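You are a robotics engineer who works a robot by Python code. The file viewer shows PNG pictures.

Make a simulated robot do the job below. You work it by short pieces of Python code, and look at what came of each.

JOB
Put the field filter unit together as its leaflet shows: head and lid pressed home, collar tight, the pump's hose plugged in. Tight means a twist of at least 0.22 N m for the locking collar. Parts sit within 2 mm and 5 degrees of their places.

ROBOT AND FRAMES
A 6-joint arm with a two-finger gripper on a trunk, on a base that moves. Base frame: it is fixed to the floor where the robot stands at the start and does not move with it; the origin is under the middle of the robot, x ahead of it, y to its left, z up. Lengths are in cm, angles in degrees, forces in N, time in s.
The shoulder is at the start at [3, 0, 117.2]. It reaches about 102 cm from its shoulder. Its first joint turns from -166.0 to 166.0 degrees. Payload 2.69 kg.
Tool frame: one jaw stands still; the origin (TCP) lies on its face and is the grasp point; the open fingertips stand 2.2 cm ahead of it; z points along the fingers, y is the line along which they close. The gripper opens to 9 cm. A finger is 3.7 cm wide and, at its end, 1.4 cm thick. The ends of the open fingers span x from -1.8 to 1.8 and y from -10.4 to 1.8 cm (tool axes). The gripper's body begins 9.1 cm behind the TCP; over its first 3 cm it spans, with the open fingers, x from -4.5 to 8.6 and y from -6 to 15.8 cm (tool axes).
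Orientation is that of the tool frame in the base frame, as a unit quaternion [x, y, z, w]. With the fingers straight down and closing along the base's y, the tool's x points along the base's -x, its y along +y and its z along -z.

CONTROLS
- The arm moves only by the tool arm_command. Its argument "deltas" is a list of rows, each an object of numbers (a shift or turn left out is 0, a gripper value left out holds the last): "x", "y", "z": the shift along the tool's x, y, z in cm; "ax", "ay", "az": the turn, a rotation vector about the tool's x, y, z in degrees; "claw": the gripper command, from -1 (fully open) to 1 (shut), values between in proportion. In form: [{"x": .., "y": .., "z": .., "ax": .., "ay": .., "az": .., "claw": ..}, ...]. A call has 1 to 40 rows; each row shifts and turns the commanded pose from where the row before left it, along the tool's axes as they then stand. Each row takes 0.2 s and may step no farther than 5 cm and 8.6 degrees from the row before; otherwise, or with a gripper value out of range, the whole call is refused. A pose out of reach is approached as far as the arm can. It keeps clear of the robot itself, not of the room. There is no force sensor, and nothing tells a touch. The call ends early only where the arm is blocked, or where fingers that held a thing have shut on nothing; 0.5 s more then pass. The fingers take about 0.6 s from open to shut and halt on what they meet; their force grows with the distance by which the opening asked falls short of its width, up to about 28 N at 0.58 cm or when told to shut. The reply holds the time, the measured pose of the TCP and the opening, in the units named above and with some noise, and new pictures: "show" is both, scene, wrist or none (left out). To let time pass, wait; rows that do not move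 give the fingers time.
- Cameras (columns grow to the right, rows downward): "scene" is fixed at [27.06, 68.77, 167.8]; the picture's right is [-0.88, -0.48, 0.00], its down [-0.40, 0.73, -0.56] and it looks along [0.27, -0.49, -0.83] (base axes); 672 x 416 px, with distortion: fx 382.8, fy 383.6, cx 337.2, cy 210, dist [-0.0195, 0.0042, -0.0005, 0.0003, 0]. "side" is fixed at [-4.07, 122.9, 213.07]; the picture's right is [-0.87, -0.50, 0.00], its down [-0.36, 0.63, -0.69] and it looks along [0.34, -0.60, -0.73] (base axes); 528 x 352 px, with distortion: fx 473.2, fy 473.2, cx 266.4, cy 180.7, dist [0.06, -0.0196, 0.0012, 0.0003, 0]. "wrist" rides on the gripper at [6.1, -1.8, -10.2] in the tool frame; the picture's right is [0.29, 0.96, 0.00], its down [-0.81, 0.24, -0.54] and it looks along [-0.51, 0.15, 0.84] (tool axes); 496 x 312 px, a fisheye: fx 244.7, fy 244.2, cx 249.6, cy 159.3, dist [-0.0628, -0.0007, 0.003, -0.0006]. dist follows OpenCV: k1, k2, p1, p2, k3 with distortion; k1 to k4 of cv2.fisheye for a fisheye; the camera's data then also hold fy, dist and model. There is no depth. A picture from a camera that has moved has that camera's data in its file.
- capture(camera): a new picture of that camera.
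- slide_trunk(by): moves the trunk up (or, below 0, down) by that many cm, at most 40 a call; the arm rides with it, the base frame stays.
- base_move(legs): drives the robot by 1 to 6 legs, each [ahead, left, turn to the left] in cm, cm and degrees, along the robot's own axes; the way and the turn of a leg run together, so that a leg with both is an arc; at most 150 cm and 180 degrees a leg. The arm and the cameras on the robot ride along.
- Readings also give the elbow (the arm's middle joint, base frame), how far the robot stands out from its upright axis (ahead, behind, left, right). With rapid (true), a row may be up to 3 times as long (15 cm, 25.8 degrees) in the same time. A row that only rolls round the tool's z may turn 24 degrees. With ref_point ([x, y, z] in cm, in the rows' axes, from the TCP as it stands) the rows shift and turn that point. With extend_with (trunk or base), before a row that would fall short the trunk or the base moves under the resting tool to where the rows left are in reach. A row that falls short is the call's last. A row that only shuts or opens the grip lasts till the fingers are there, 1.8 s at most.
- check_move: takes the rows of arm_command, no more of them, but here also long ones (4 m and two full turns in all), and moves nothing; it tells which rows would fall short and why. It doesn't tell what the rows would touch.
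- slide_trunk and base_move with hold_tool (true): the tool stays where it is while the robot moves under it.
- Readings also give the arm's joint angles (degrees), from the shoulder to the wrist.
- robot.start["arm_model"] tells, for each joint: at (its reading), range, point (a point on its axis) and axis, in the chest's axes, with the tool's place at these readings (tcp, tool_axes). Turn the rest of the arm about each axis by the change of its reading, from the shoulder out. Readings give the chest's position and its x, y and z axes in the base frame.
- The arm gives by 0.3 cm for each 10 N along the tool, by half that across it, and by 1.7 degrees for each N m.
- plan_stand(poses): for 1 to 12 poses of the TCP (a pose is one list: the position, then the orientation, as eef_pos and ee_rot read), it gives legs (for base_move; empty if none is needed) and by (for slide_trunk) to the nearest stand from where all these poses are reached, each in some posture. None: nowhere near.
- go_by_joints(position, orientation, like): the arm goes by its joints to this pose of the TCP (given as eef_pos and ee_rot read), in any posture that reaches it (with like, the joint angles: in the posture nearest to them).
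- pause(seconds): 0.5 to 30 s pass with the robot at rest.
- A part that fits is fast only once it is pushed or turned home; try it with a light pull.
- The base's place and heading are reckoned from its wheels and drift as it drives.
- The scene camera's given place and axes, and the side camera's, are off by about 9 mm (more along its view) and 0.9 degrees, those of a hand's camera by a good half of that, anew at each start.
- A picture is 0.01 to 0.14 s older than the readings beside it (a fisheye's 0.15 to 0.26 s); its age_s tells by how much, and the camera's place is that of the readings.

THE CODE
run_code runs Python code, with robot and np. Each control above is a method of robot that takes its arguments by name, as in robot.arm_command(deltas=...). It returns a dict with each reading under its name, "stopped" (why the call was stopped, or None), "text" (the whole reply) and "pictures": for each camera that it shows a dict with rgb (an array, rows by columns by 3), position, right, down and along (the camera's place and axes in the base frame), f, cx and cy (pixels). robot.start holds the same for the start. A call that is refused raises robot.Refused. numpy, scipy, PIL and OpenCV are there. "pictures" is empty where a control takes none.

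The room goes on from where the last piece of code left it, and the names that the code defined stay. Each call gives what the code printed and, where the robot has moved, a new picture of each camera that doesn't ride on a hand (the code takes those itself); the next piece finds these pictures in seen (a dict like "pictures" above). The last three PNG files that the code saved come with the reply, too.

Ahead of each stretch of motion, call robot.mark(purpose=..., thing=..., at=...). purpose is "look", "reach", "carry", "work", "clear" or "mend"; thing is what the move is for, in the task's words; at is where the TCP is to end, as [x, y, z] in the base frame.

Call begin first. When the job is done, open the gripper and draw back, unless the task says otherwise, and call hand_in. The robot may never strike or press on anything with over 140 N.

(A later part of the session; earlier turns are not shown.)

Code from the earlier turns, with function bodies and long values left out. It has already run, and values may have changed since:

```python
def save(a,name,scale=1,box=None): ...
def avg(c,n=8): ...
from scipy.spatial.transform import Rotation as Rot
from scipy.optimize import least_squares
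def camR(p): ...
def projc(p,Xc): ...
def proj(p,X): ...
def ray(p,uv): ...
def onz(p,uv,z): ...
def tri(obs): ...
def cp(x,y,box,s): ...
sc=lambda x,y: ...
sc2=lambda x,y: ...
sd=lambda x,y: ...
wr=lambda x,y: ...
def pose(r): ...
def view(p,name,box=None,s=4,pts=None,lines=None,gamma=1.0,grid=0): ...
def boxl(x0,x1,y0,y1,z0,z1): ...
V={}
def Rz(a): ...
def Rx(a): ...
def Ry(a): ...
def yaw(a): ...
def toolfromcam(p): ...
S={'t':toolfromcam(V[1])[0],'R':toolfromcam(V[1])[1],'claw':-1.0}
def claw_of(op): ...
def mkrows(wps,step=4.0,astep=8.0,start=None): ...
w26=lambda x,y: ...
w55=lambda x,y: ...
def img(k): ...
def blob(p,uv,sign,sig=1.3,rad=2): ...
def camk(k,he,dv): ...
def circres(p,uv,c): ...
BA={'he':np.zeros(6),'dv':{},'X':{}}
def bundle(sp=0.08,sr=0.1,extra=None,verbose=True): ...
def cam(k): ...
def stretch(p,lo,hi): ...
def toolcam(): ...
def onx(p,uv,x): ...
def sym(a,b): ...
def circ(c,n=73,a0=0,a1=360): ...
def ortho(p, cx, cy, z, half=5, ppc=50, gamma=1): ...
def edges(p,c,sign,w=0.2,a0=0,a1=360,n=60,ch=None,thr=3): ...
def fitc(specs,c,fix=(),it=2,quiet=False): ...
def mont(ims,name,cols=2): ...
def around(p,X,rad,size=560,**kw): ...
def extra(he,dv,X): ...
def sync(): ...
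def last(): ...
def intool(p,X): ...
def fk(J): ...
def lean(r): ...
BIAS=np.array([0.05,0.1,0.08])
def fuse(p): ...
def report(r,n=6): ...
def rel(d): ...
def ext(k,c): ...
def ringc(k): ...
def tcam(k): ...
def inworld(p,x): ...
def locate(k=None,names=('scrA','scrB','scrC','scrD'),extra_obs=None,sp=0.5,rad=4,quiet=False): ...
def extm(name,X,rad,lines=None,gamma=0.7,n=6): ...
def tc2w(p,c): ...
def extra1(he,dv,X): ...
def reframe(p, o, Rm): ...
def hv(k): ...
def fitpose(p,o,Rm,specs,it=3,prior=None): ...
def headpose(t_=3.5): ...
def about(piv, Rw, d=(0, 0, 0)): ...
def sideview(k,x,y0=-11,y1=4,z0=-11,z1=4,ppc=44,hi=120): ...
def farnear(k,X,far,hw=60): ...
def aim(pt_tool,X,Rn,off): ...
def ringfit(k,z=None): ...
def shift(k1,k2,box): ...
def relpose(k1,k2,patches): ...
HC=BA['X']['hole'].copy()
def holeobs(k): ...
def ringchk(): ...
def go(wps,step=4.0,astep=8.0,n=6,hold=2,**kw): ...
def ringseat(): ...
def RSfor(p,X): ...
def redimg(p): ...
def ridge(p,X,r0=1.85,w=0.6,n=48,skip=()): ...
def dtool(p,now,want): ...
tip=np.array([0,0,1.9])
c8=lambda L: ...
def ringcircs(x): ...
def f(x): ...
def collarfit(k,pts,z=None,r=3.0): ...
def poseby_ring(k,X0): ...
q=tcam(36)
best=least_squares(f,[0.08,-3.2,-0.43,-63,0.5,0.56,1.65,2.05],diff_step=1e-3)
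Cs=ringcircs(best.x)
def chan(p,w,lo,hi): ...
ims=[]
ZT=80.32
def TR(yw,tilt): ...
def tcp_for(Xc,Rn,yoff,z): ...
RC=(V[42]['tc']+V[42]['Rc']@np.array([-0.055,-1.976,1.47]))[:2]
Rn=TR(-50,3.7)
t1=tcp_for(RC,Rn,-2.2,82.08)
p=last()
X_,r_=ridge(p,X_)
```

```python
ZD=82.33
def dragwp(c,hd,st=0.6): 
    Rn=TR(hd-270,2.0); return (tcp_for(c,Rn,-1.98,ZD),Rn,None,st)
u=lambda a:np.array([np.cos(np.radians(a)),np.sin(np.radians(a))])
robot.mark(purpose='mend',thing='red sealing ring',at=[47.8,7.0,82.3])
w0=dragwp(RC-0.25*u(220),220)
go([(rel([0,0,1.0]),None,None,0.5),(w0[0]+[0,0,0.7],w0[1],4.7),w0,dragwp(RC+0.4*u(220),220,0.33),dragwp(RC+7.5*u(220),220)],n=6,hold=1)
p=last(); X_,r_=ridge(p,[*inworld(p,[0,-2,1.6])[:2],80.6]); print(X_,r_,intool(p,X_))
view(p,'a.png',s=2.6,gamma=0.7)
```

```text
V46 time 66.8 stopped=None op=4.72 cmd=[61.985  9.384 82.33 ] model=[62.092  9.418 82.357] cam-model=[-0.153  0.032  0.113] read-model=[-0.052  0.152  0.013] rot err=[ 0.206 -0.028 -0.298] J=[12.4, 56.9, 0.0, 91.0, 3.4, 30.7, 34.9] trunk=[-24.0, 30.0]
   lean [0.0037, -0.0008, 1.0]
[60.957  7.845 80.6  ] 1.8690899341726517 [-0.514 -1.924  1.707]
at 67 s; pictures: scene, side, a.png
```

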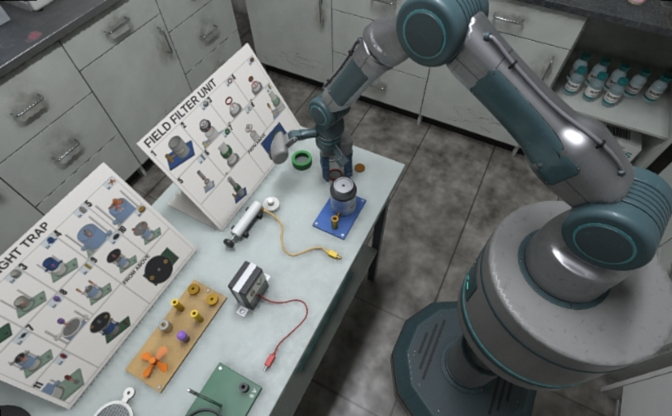

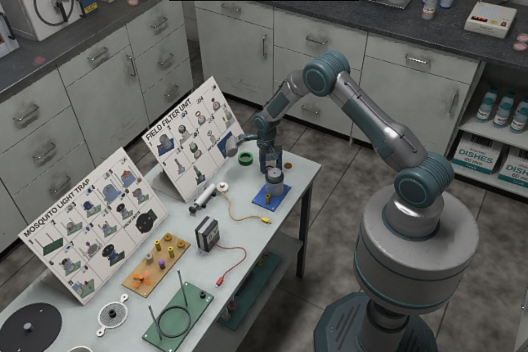

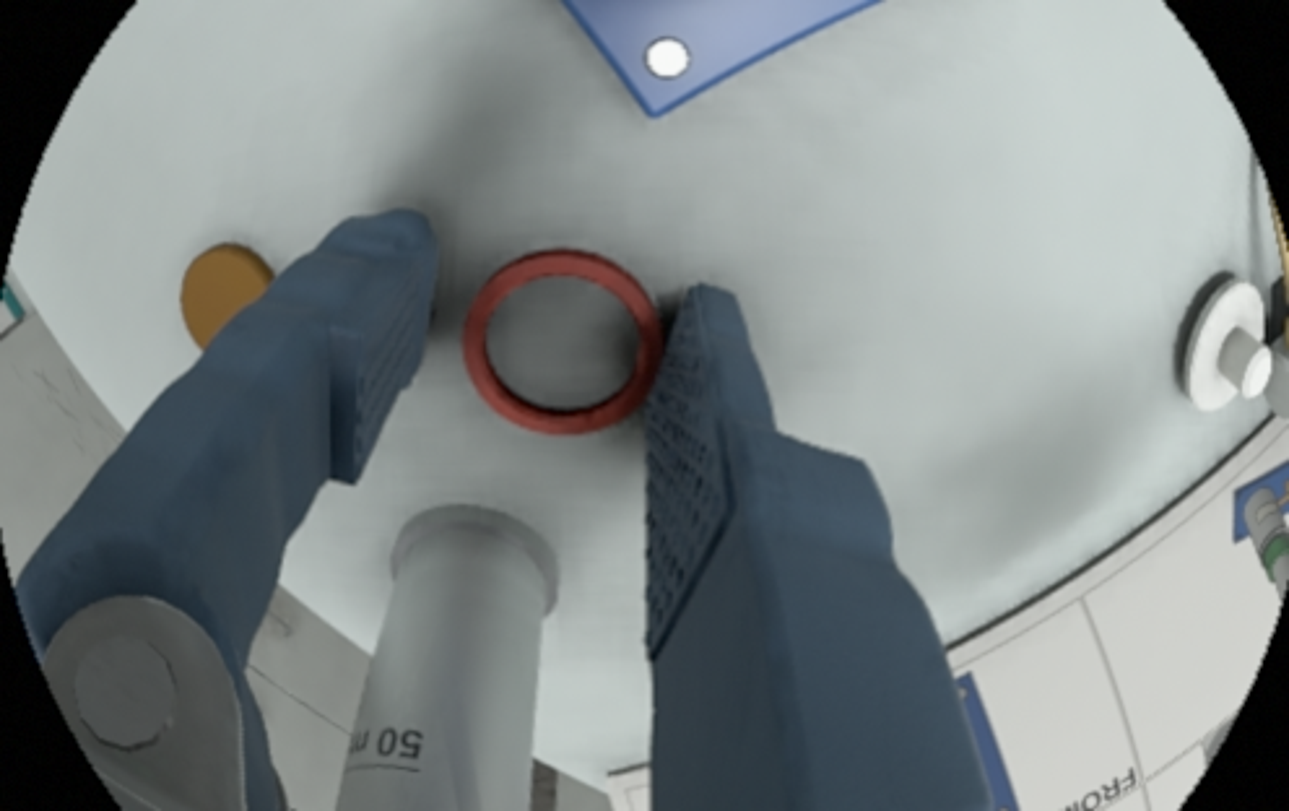

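```python
ZD=82.25
c0=(S['t']+S['R']@np.array([-0.55,-1.98,1.5]))[:2]; print(c0)
W=[]; Rr=3.5; cc_=c0+Rr*u(130)
for i,hd in enumerate(np.linspace(220,180,7)[1:]):
    c=cc_-Rr*u(hd-90); w=list(dragwp(c,hd,0.9)); w[0]=w[0]+np.r_[u(hd-90),0]*0.45*(1-(i+1)/6); W.append(tuple(w))
W.append(dragwp([53.5,c[1]],180)); print(c)
go(W,n=6,hold=1)
p=last(); X_,r_=ridge(p,[*inworld(p,[0,-2,1.6])[:2],80.6]); print(X_,r_,intool(p,X_))
view(p,'a.png',s=2.6,gamma=0.7)
```

```text
[60.863  7.724]
[58.613  6.905]
V47 time 70.4 stopped=None op=4.72 cmd=[55.426  7.005 82.25 ] model=[55.518  7.039 82.29 ] cam-model=[-0.258  0.115 -0.024] read-model=[-0.078  0.001 -0.11 ] rot err=[-0.051 -0.307 -0.182] J=[15.9, 52.2, 0.0, 104.1, 1.5, 21.3, 72.8] trunk=[-24.0, 30.0]
   lean [0.0035, -0.0008, 1.0]
[53.584  6.49  80.6  ] 1.9139585506661156 [-0.577 -1.946  1.609]
at 70 s; pictures: scene, side, a.png
```

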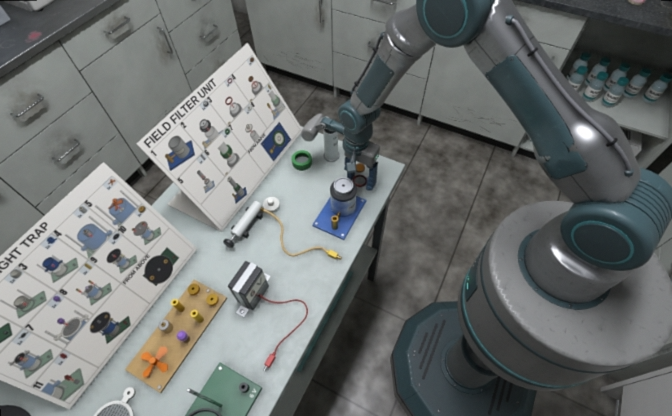

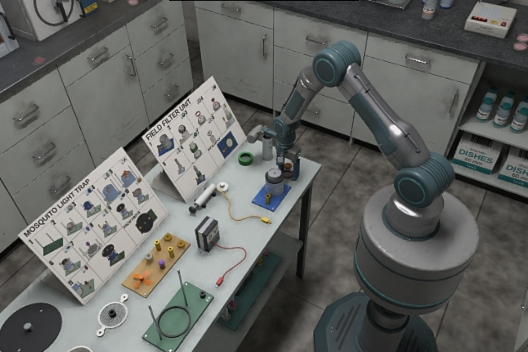

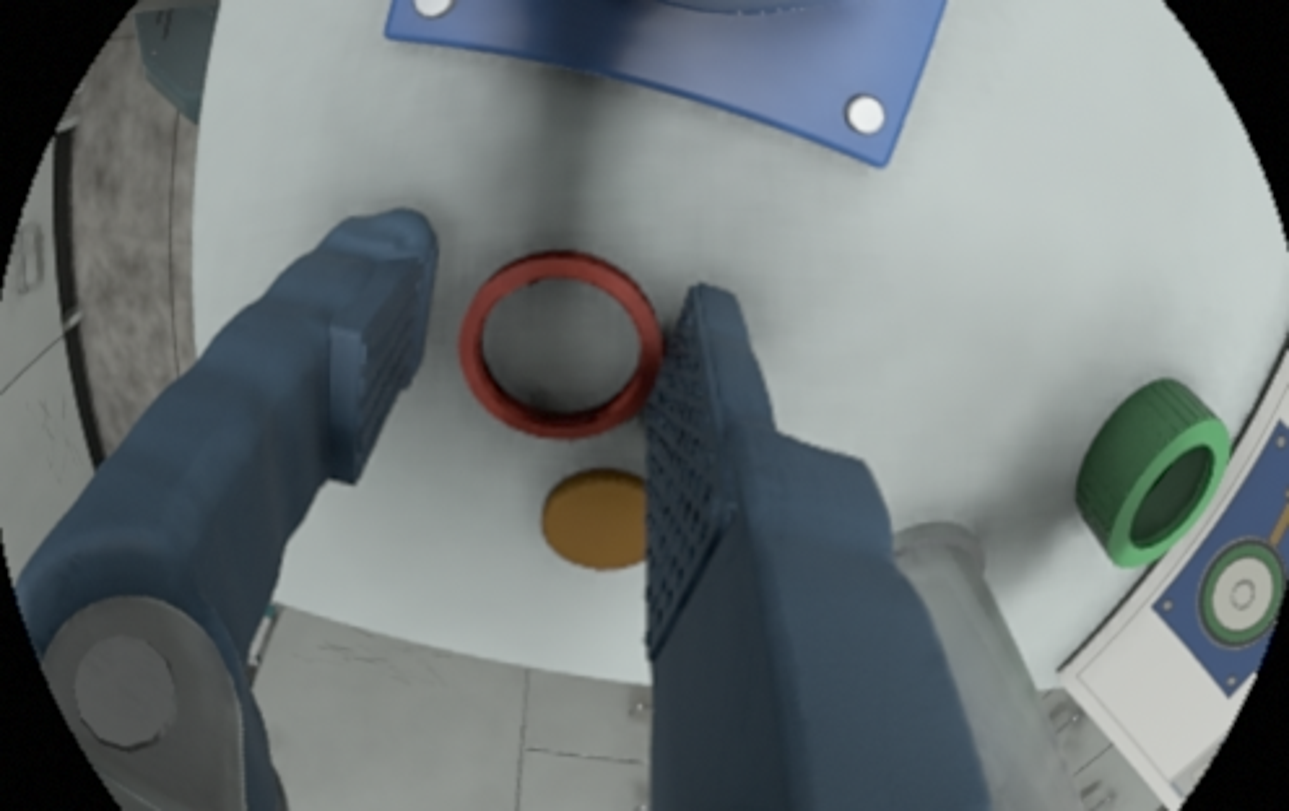

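```python
print('edge',onz(p,[w26(200,130),w26(193,250),w26(198,350)],ZT),'edge -Y',onz(p,[w26(290,607),w26(450,650),w26(630,683)],ZT))
print('scrB',onz(p,blob(p,w26(865,114),1,4.5,2),81.35)-BA['X']['scrB'])
mont([around(cam(k),[55.48,2.2,80.5],2.4,size=440,gamma=0.7) for k in(44,46,47)],'b.png',3)
go([(rel([-6.9,-0.3,0]),None,None,0.7)],n=8)
p=last(); X_,r_=ridge(p,[*inworld(p,[-0.4,-2,1.6])[:2],80.6]); print(X_,r_,intool(p,X_))
view(p,'a.png',s=2.6,gamma=0.7,lines=[np.linspace([44.3,0,ZT],[44.3,12,ZT],20)])
```

```text
edge [[44.264  9.946 80.32 ]
 [44.25   7.009 80.32 ]
 [44.288  4.277 80.32 ]] edge -Y [[46.311 -5.282 80.32 ]
 [52.166 -5.201 80.32 ]
 [58.336 -5.254 80.32 ]]
scrB [ 0.185  0.027 -0.006]
V48 time 73.0 stopped=None op=4.66 cmd=[48.526  6.705 82.25 ] model=[48.585  6.748 82.314] cam-model=[-0.088  0.147  0.057] read-model=[ 0.005  0.112 -0.084] rot err=[ 0.018 -0.373 -0.228] J=[18.7, 48.3, 0.0, 116.1, 3.5, 13.1, 68.1] trunk=[-24.0, 30.0]
   lean [0.0031, -0.0007, 1.0]
[46.706  6.212 80.6  ] 1.9114140004228108 [-0.573 -1.928  1.647]
at 73 s; pictures: scene, side, b.png, a.png
```

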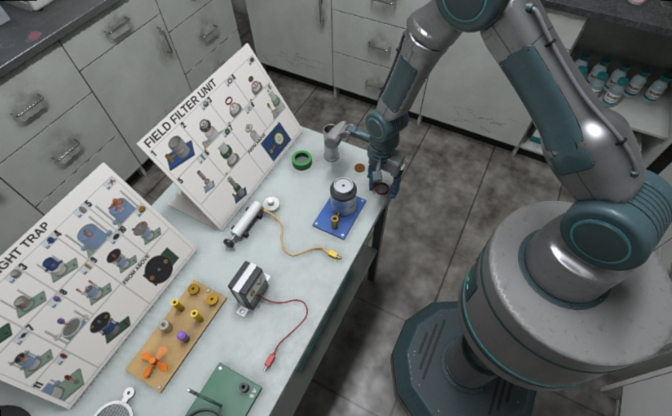

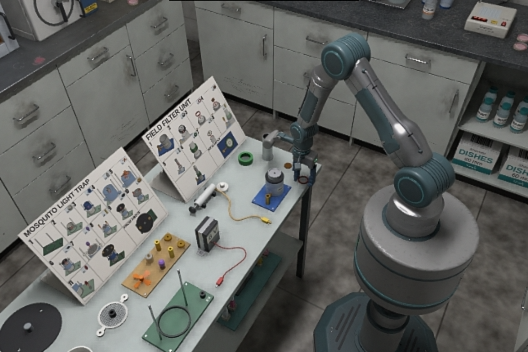

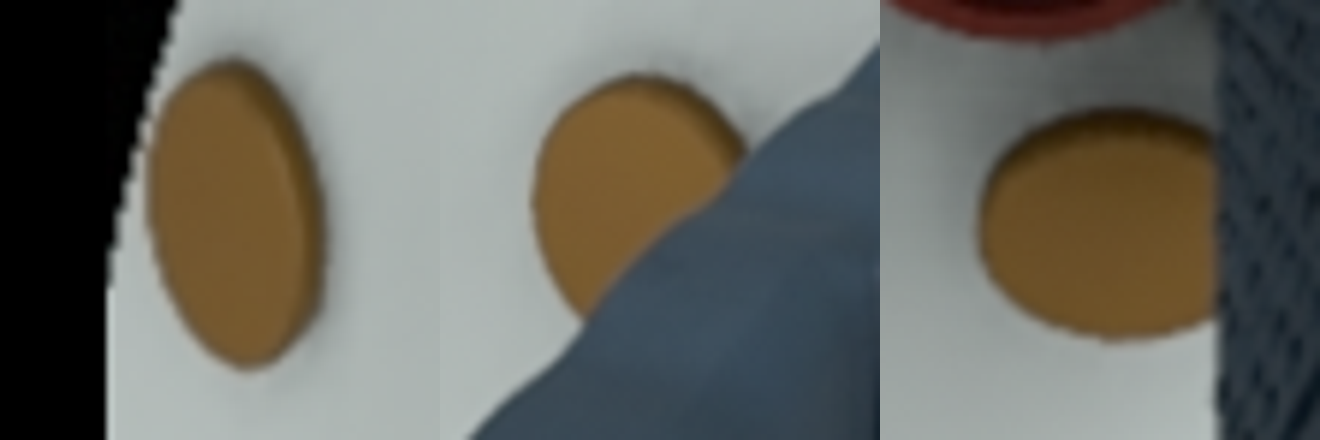

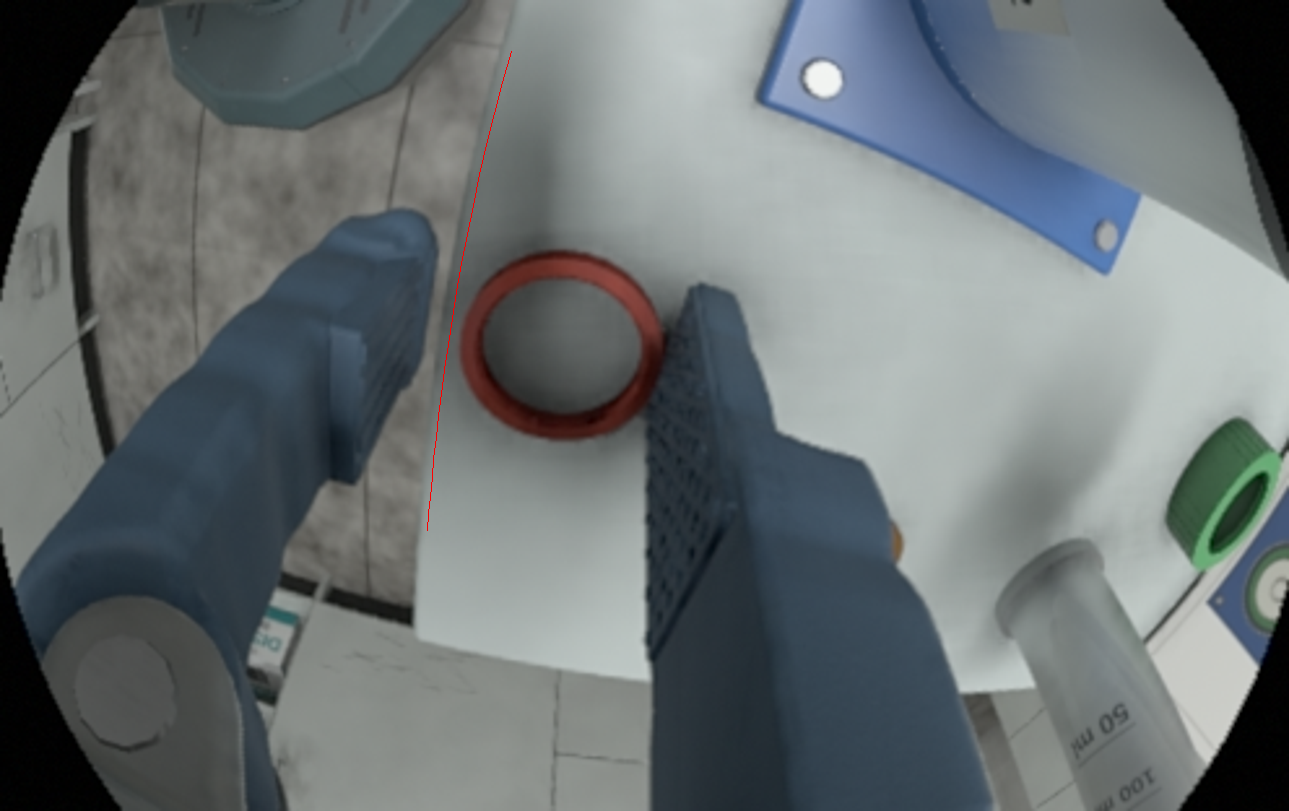

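```python
tipw=S['t']+S['R']@tip
R12=TR(-90,11.6)
def bytip(tw,Rn): return np.array(tw,float)-Rn@tip
go([(rel([-1.1,0,0]),None,None,0.4),(bytip(tipw+[-0.8,-0.1,0.15],TR(-90,5)),TR(-90,5)),(bytip(tipw+[-0.8,-0.5,0.15],R12),R12),(bytip(tipw+[-1.05,-0.5,0.03],R12),R12,None,0.15)],n=10)
p=last(); X_,r_=ridge(p,[*inworld(p,[-0.1,-2,1.4])[:2],80.6]); print(X_,r_,intool(p,X_),np.degrees(np.arcsin(p['Rt'][2,:2])))
view(p,'a.png',(100,50,320,210),5.8,gamma=0.6); extm('b.png',[45.6,6.2,81.5],5)
```

```text
V49 time 75.2 stopped=None op=4.69 cmd=[47.161  6.205 82.242] model=[47.211  6.223 82.307] cam-model=[0.151 0.213 0.065] read-model=[ 0.149  0.187 -0.017] rot err=[ 0.005  2.699 -0.229] J=[20.7, 46.9, 0.0, 122.2, 53.7, 3.8, 16.1] trunk=[-24.0, 30.0]
   lean [0.003, -0.001, 1.0]
[45.441  6.093 80.6  ] 1.9082875279200433 [-0.18  -2.044  1.42 ] [-0.001  8.901]
at 75 s; pictures: scene, side, a.png, b.png
```

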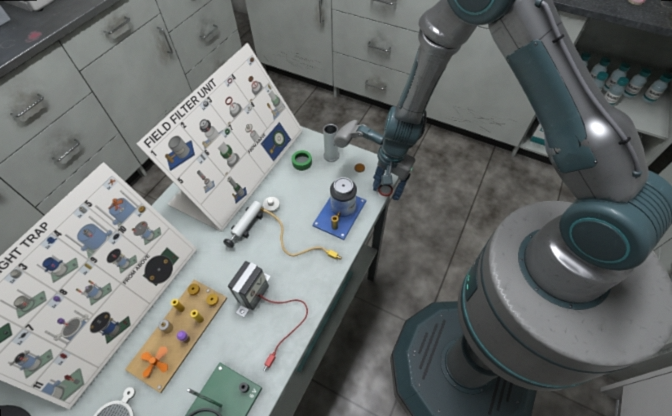

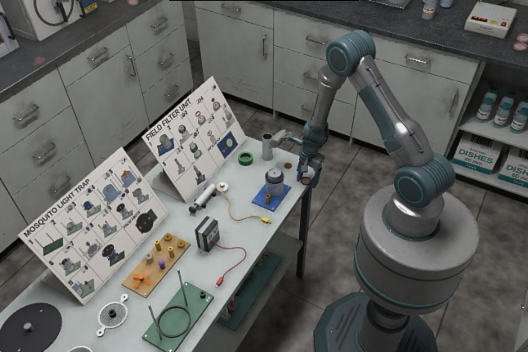

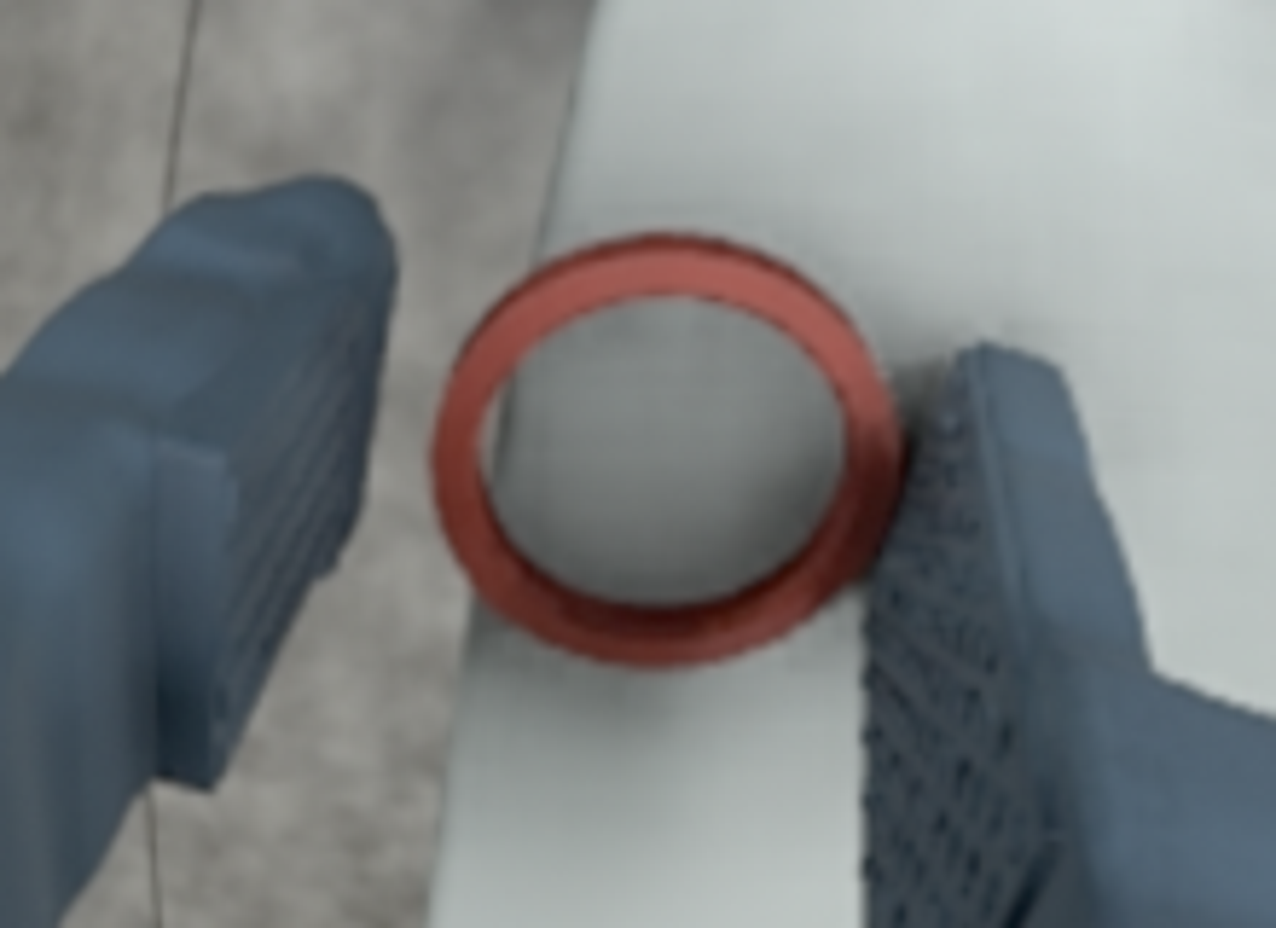

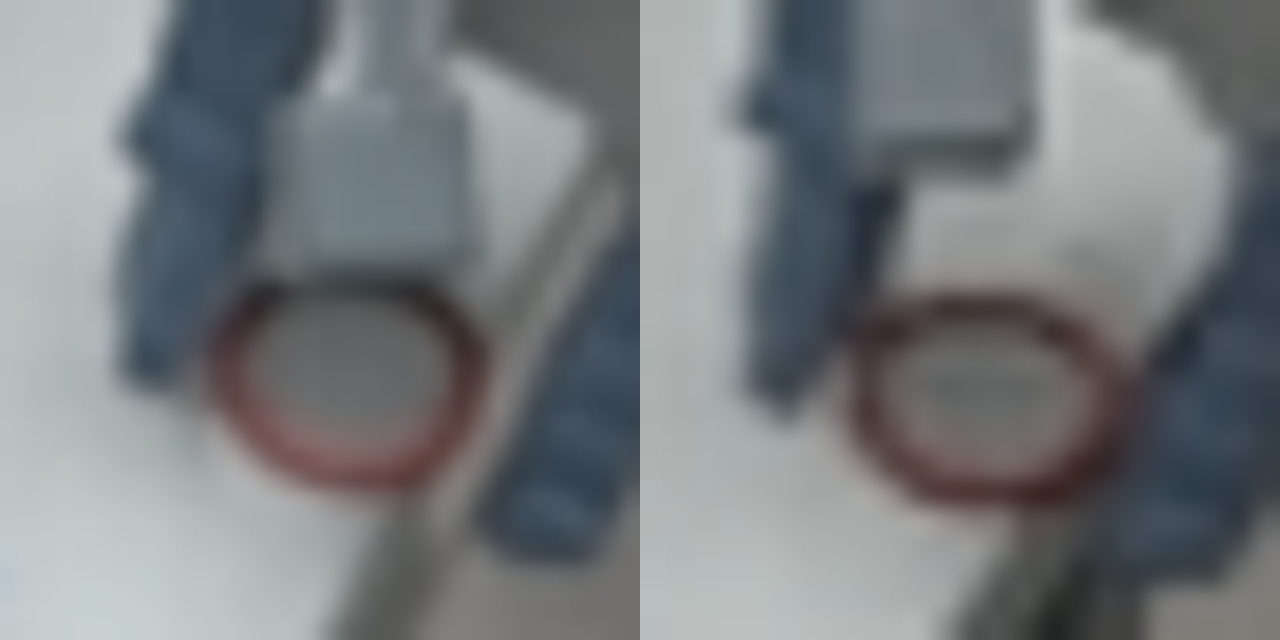

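```python
go([(rel([0,0,0]),None,3.72)],hold=1,n=10)
p=last(); X_,r_=ridge(p,X_); print(X_,r_,intool(p,X_),np.degrees(np.arcsin(p['Rt'][2,:2])))
view(p,'a.png',(100,50,320,210),5.8,gamma=0.6); extm('b.png',[45.6,6.2,81.5],5)
```

```text
V50 time 76.3 stopped=None op=3.95 cmd=[47.161  6.205 82.242] model=[47.211  6.223 82.307] cam-model=[ 0.062  0.269 -0.004] read-model=[ 0.089  0.257 -0.127] rot err=[ 0.043  2.437 -0.083] J=[20.7, 47.0, 0.0, 122.4, 59.7, 3.6, 9.9] trunk=[-24.0, 30.0]
   lean [0.003, -0.001, 1.0]
[45.578  5.994 80.6  ] 1.9229304333002373 [-0.286 -1.895  1.422] [0.042 9.163]
at 76 s; pictures: scene, side, a.png, b.png
```

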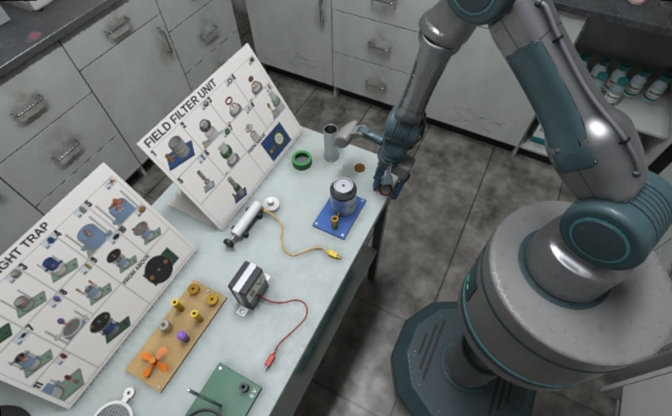

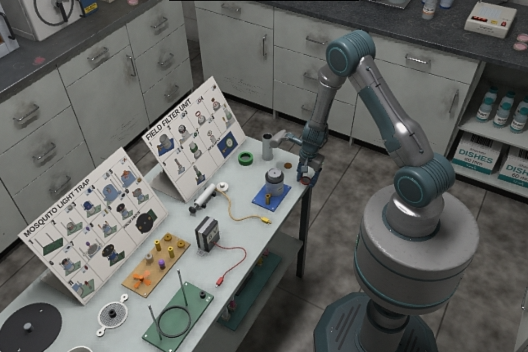

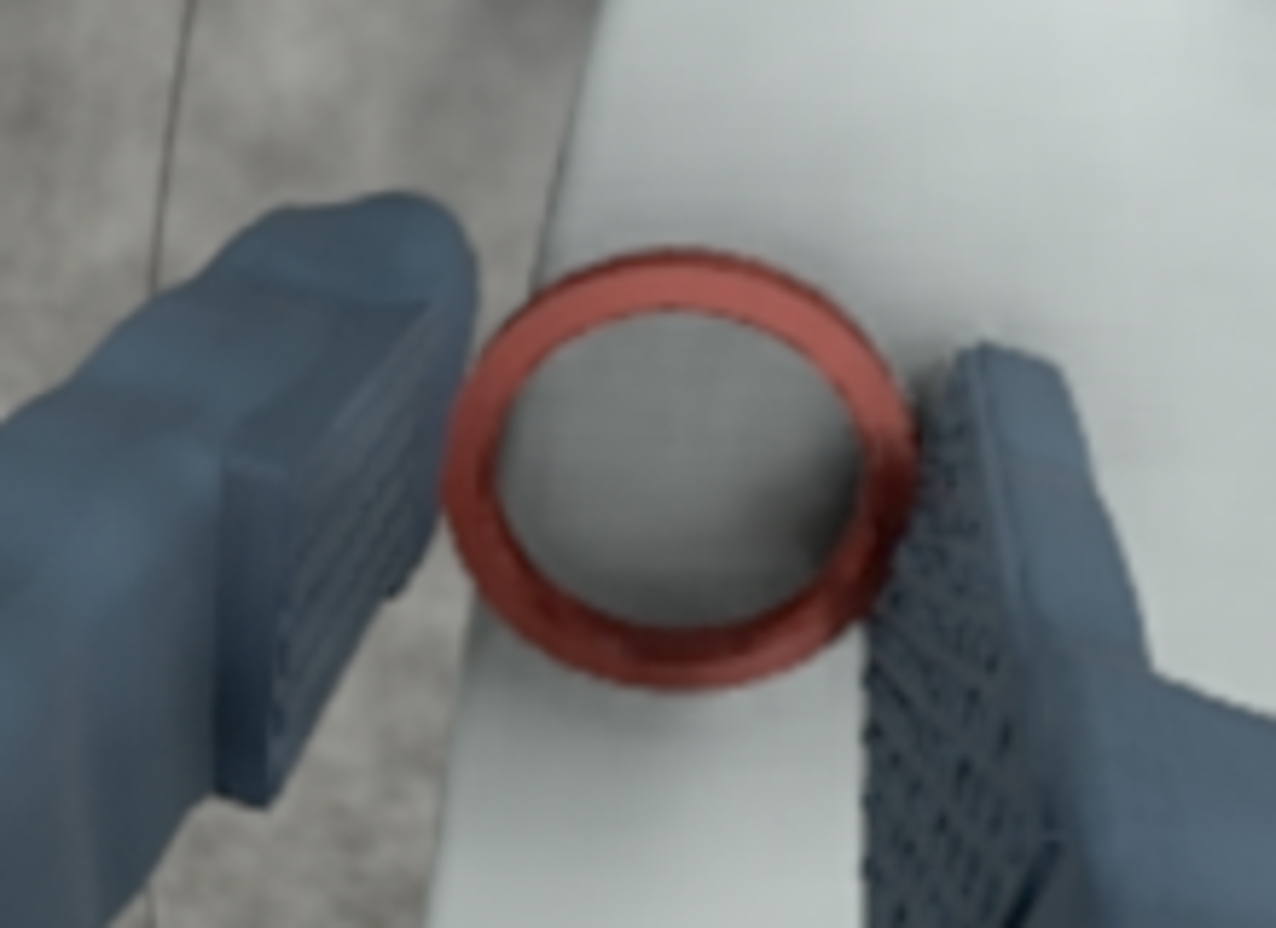

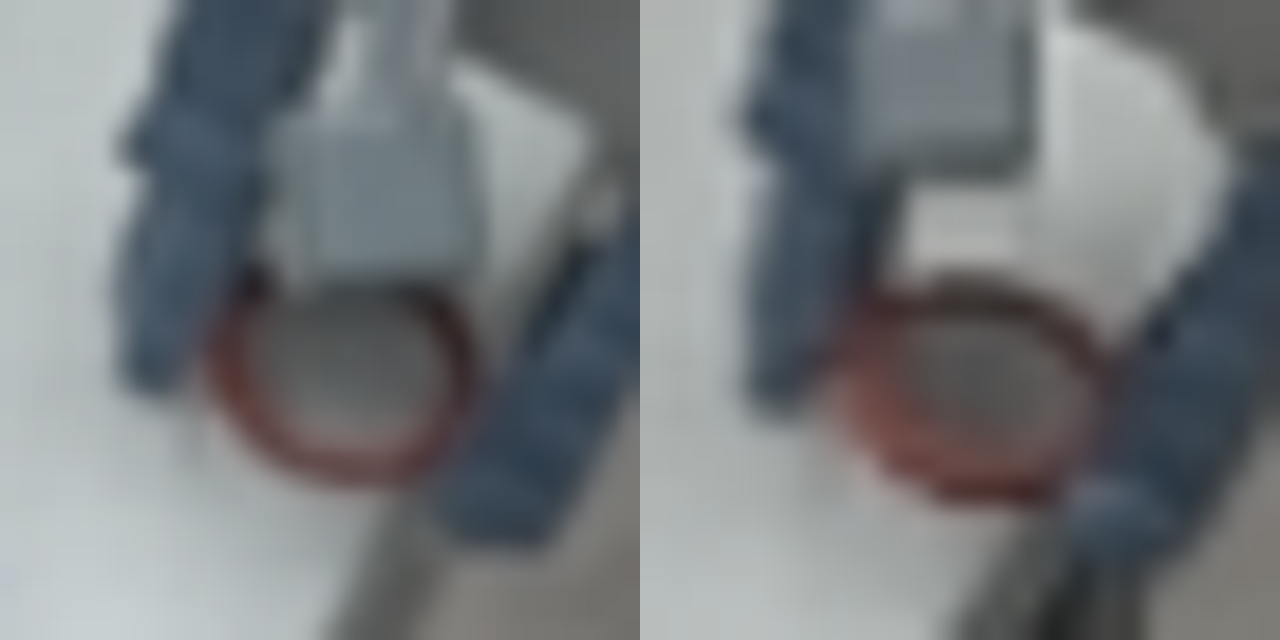

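```python
o50,R50=fitpose(p,X_,np.eye(3),RSfor(p,X_)); print(intool(p,o50))
robot.mark(purpose='carry',thing='red sealing ring',at=[53.4,18.9,93.0])
go([(rel([0,0,1.2]),TR(-90,8),None,0.6),(rel([2,0.3,5]),TR(-80,7),None,2.2),([51.5,10,95],TR(-45,7),None,2.5),([53.2,18.0,96],TR(0,7),None,2.5)],n=10)
p=locate(None,('scrA','scrD'))
view(p,'a.png',s=2.6,gamma=0.7,pts=[HC],lines=[circ([*HC[:2],HC[2]+0.3,2.45])]); extm('b.png',[53.4,17,92],6)
```

```text
pose [45.533  6.147 80.909] tilt [ 0.783 -5.244  0.006] [59, 53, 59] 0.22
[-0.134 -1.891  1.11 ]
V51 time 80.1 stopped=None op=3.95 cmd=[53.2 18.  96. ] model=[53.269 18.071 96.068] cam-model=[ 0.575  0.304 -0.227] read-model=[ 0.561  0.249 -0.348] rot err=[ 0.035  2.494 -0.2  ] J=[7.1, 35.9, 0.0, 108.6, 10.7, 39.1, -15.2] trunk=[-24.0, 30.0]
   lean [0.0032, -0.0003, 1.0]
located [53.809 18.288 95.828] minus model [ 0.54   0.217 -0.24 ] res [ 0.02 -0.1  -0.04  0.11]
at 80 s; pictures: scene, side, a.png, b.png
```

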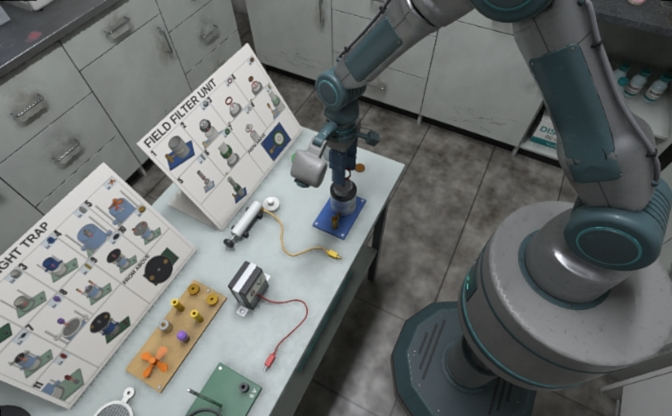

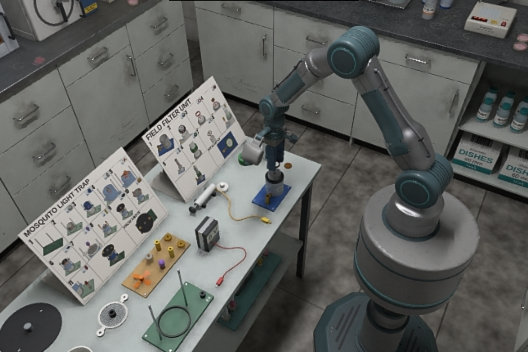

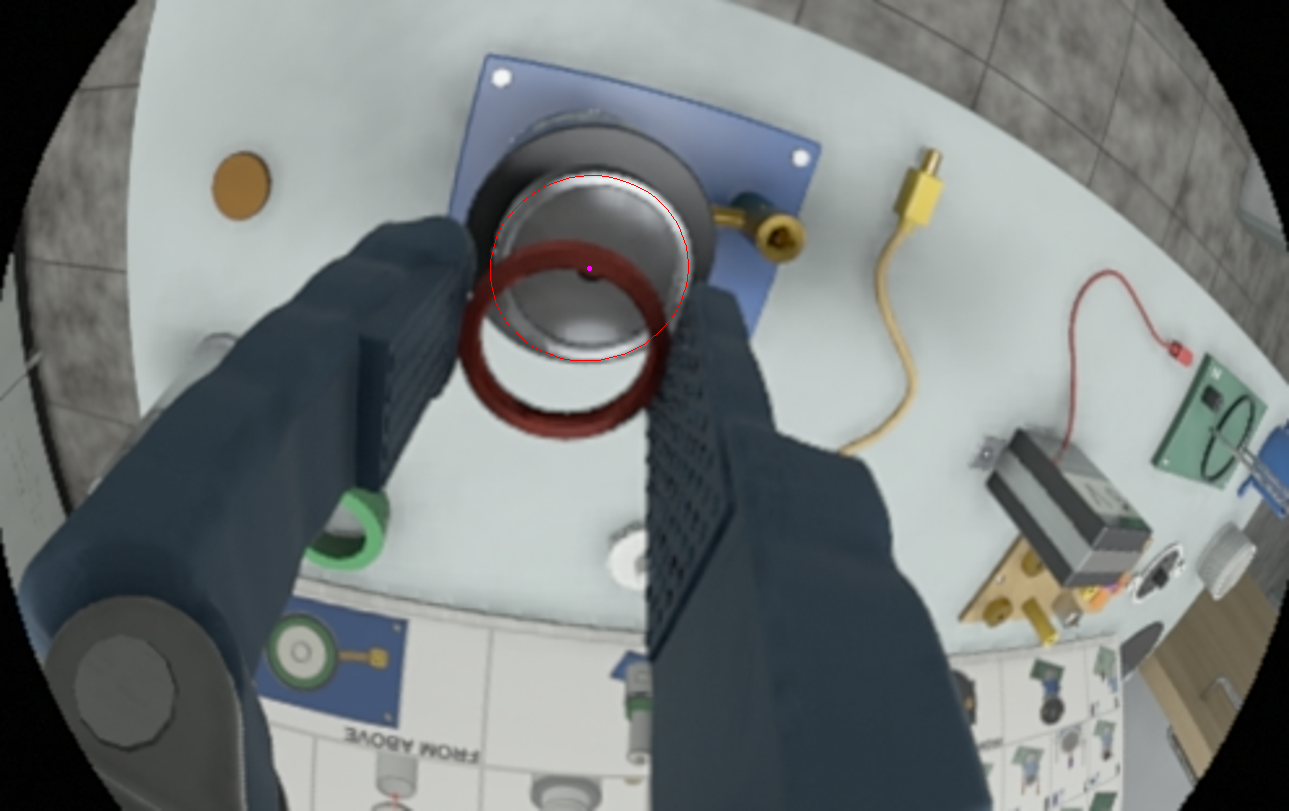

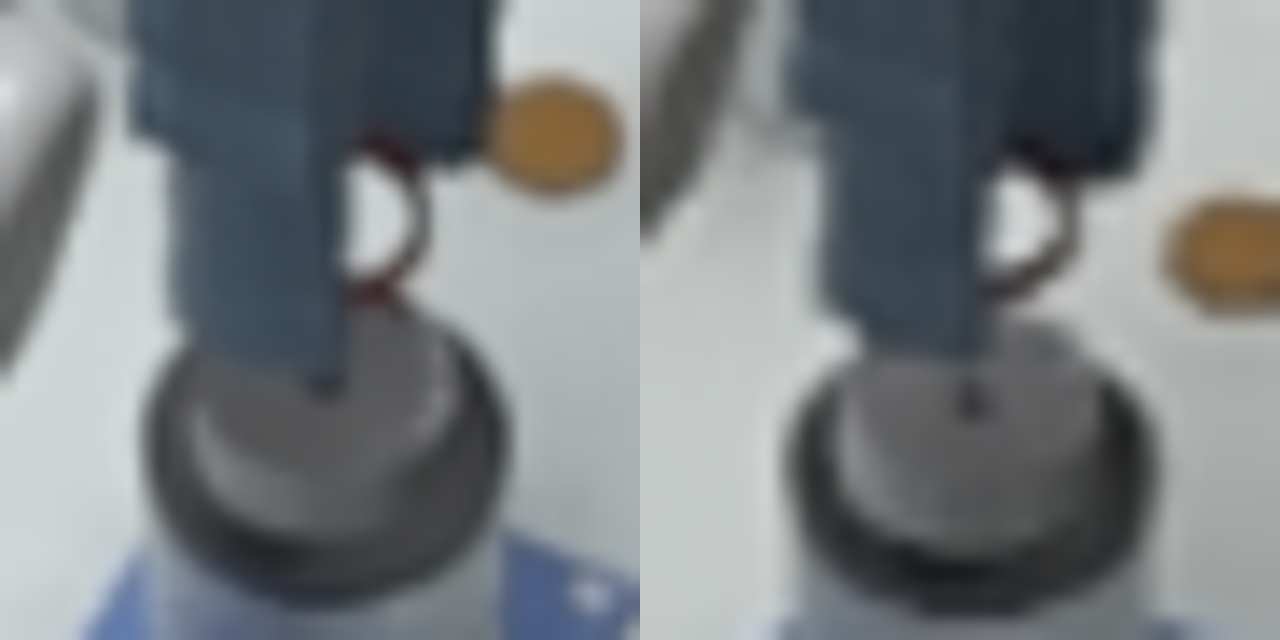

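```python
def resync(k=None):
    k=k or max(V); p=cam(k); S['t']=p['tt']-np.cross(lean(V[k]['r']),p['tt']-[0,22,0])-BIAS; S['R']=V[k]['R'].copy()
resync()
def silres(q,uv,r,z0,z1,inner):
    ra=circres(q,uv,np.array([0,0,z0,r])); rb=circres(q,uv,np.array([0,0,z1,r]))
    sg=np.sign(circres(q,proj(q,[r*1.2,0,z0]),np.array([0,0,z0,r]))[0])
    return np.maximum(sg*ra,sg*rb) if inner else np.minimum(sg*ra,sg*rb)
def azi(q,X=(0,0,0)):
    d=np.array(X[:2])-q['position'][:2]; return np.degrees(np.arctan2(d[1],d[0]))
RM=dict(ri=1.66,ro=2.05,h=0.5)
def ringpose(p,o,Rm,free='pose',oarcs=((-65,65),(115,245)),iarcs=((0,360),),tiltsd=30,show=False):
    o=np.array(o,float); m=dict(RM)
    for it in range(3):
        q=reframe(p,o,Rm); a=azi(q)
        eo=np.concatenate([np.zeros((0,2))]+[edges(q,[0,0,0,2.13],1,0.22,a+x,a+y,n=int((y-x)/4)) for x,y in oarcs])
        ei=np.concatenate([edges(q,[0,0,0,1.58],-1,0.22,a+x,a+y,n=int((y-x)/4)) for x,y in iarcs])
        def f(x):
            if free=='pose':
                q=reframe(p,o+x[:3],Rot.from_rotvec([x[3],x[4],0],degrees=True).as_matrix()@Rm); ri,ro,h=m['ri'],m['ro'],m['h']; pr=x[3:5]/tiltsd
            else:
                q=reframe(p,o+[x[0],x[1],0],Rm); ri,ro,h=RM['ri']+x[2],RM['ro']+x[3],RM['h']+x[4]; pr=[]
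            return np.r_[silres(q,eo,ro+x[5],-h/2,h/2,False) if len(eo) else [],silres(q,ei,ri-x[5],-h/2,h/2,True),pr,x[5]/(0.1 if free=='pose' else 1e-4)]
        s=least_squares(f,np.zeros(6),loss='cauchy',f_scale=0.3)
        if free=='pose': o=o+s.x[:3]; Rm=Rot.from_rotvec([s.x[3],s.x[4],0],degrees=True).as_matrix()@Rm
        else: o=o+[s.x[0],s.x[1],0]
    if free!='pose': print(o,'ri,ro,h',s.x[2:5]+[RM['ri'],RM['ro'],RM['h']],np.median(np.abs(s.fun)).round(2))
    else:
        n=p['Rt'].T@Rm[:,2]
        print('ring',o,'tilt',Rot.from_matrix(Rm).as_rotvec(degrees=True),'in tool',intool(p,o),'lean x,y',np.degrees(np.arcsin(n[:2])),'bias',s.x[5].round(3),len(eo),len(ei),np.median(np.abs(s.fun)).round(2))
    return o,Rm
for k,X in((15,[52.95,38.44,80.6]),(16,[52.86,38.4,80.6]),(44,[66.45,13.07,80.55]),(47,[53.58,6.5,80.6]),(48,[46.7,6.2,80.6]),(49,[45.44,6.1,80.6])): ringpose(cam(k),X,np.eye(3),'shape')
for k,X in((16,[52.86,38.4,80.6]),(18,[52.63,38.4,80.6]),(44,[66.45,13.07,80.55]),(48,[46.7,6.2,80.6]),(49,[45.44,6.1,80.6]),(50,[45.55,6.1,80.8])): print(k,end=' '); o,Rm=ringpose(cam(k),X,np.eye(3))
p50=cam(50); p=cam(51); RING_T=intool(p50,o); RING_R=p50['Rt'].T@Rm
Rw=p['Rt']@RING_R; Rw=Rot.align_vectors([Rw[:,2]],[[0,0,1]])[0].as_matrix()
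o51,R51=ringpose(p,inworld(p,RING_T),Rw,oarcs=((-65,65),(135,225)),iarcs=((-80,80),(110,165),(200,250)))
```

```text
[52.947 38.42  80.6  ] ri,ro,h [1.658 2.106 0.399] 0.14
[52.86  38.377 80.6  ] ri,ro,h [1.66  2.098 0.433] 0.15
[66.421 13.106 80.55 ] ri,ro,h [1.654 2.088 0.438] 0.19
[53.579  6.596 80.6  ] ri,ro,h [1.663 2.088 0.482] 0.17
[46.712  6.283 80.6  ] ri,ro,h [1.673 2.111 0.459] 0.16
[45.413  6.162 80.6  ] ri,ro,h [1.674 2.098 0.483] 0.16
16 ring [52.863 38.327 80.689] tilt [ 1.172 -0.154 -0.   ] in tool [-0.063 -2.036  1.613] lean x,y [1.22  4.071] bias 0.013 61 89 0.15
18 ring [52.638 38.336 80.704] tilt [1.088 0.427 0.001] in tool [-0.069 -1.902  1.422] lean x,y [1.054 3.302] bias 0.012 60 89 0.14
44 ring [66.411 13.112 80.549] tilt [-1.187 -1.559  0.001] in tool [ 0.028 -2.101  1.463] lean x,y [2.05  3.542] bias 0.013 55 88 0.17
48 ring [46.704  6.391 80.799] tilt [-0.526  0.133  0.   ] in tool [-0.394 -1.923  1.448] lean x,y [0.545 2.504] bias 0.012 63 90 0.16
49 ring [45.397  6.233 80.73 ] tilt [-1.073 -0.131  0.001] in tool [-0.04  -2.068  1.285] lean x,y [1.072 8.764] bias 0.013 63 90 0.14
50 ring [45.517  6.214 80.973] tilt [-1.161 -5.325 -0.004] in tool [-0.066 -1.896  1.044] lean x,y [1.193 3.834] bias 0.013 63 83 0.16
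ring [53.769 16.525 94.625] tilt [ 3.742  1.953 -0.013] in tool [-0.023 -1.898  0.978] lean x,y [0.509 3.307] bias -0.001 53 65 0.16
at 80 s; pictures: none, as the robot has not moved
```

```python
RM.update(ri=1.665,ro=2.10,h=0.46)
for k,X in((16,[52.86,38.4,80.6]),(18,[52.63,38.4,80.6]),(44,[66.45,13.07,80.55]),(48,[46.7,6.2,80.6]),(49,[45.44,6.1,80.6]),(50,[45.55,6.1,80.8])): print(k,end=' '); o,Rm=ringpose(cam(k),X,np.eye(3))
o51,R51=ringpose(p,o51,R51,oarcs=((-65,65),(135,225)),iarcs=((-80,80),(110,165),(200,250)))
RING_T=(intool(p,o51)+intool(cam(50),o))/2; print(RING_T)
Rn=TR(0,3.6); off=p['tt']-S['t']
t1=aim(RING_T,HC+[0,0.13,0],Rn,off); t1[2]=90.92+1.9+0.3-off[2]; print(t1)
go([(t1+[0,-0.1,1.2],Rn),(t1,None,None,0.6)],n=10)
def loc2(names):
    k=max(V); locate(None,names,quiet=True); return locate(None,names,{'hole':holeobs(k)},sp=0.12)
p=loc2(('scrA','scrD')); print('ring - hole',inworld(p,RING_T)-HC)
view(p,'a.png',(150,60,290,180),9,gamma=0.5,pts=[HC],lines=[circ([*HC[:2],HC[2]+0.3,2.2]),circ([*HC[:2],HC[2]+0.3,2.45])])
Xg=inworld(p,RING_T); extm('b.png',[53.4,17,91],4.5,lines=[circ([*Xg,1.88]),circ([*HC[:2],HC[2]-1.65,3.35])],n=12)
```

```text
16 ring [52.856 38.412 80.517] tilt [ 1.161 -0.161  0.   ] in tool [-0.148 -2.041  1.785] lean x,y [1.209 4.077] bias 0.001 61 89 0.12
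18 ring [52.628 38.415 80.547] tilt [0.973 0.363 0.001] in tool [-0.149 -1.903  1.58 ] lean x,y [0.939 3.366] bias -0.001 58 89 0.14
44 ring [66.467 13.058 80.393] tilt [-1.002 -1.383 -0.002] in tool [-0.049 -2.104  1.619] lean x,y [1.795 3.559] bias 0.0 54 89 0.16
48 ring [46.712  6.301 80.629] tilt [-0.536  0.207  0.   ] in tool [-0.484 -1.922  1.618] lean x,y [0.556 2.578] bias 0.0 63 90 0.11
49 ring [45.417  6.152 80.572] tilt [-0.941 -0.073  0.001] in tool [-0.121 -2.072  1.445] lean x,y [0.94  8.823] bias 0.0 61 90 0.14
50 ring [45.543  6.125 80.801] tilt [-1.392 -5.248  0.001] in tool [-0.155 -1.898  1.218] lean x,y [1.424 3.911] bias 0.003 62 83 0.15
ring [53.839 16.541 94.48 ] tilt [ 3.762  2.188 -0.02 ] in tool [-0.098 -1.899  1.121] lean x,y [0.274 3.288] bias -0.011 53 65 0.14
[-0.127 -1.898  1.169]
[53.212 18.994 93.052]
V52 time 81.6 stopped=None op=3.95 cmd=[53.212 18.994 93.052] model=[53.28  19.076 93.121] cam-model=[ 0.042 -0.063 -0.05 ] read-model=[ 0.11   0.034 -0.211] rot err=[-0.224 -0.068  0.239] J=[4.7, 37.1, 0.0, 112.0, 6.5, 31.1, -10.6] trunk=[-24.0, 30.0]
   lean [0.0032, -0.0002, 1.0]
located [53.344 18.967 93.027] minus model [ 0.064 -0.109 -0.094] res [ 0.11  0.08  0.09  0.03 -0.13 -0.06]
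ring - hole [0.072 0.033 1.124]
at 82 s; pictures: scene, side, a.png, b.png
```

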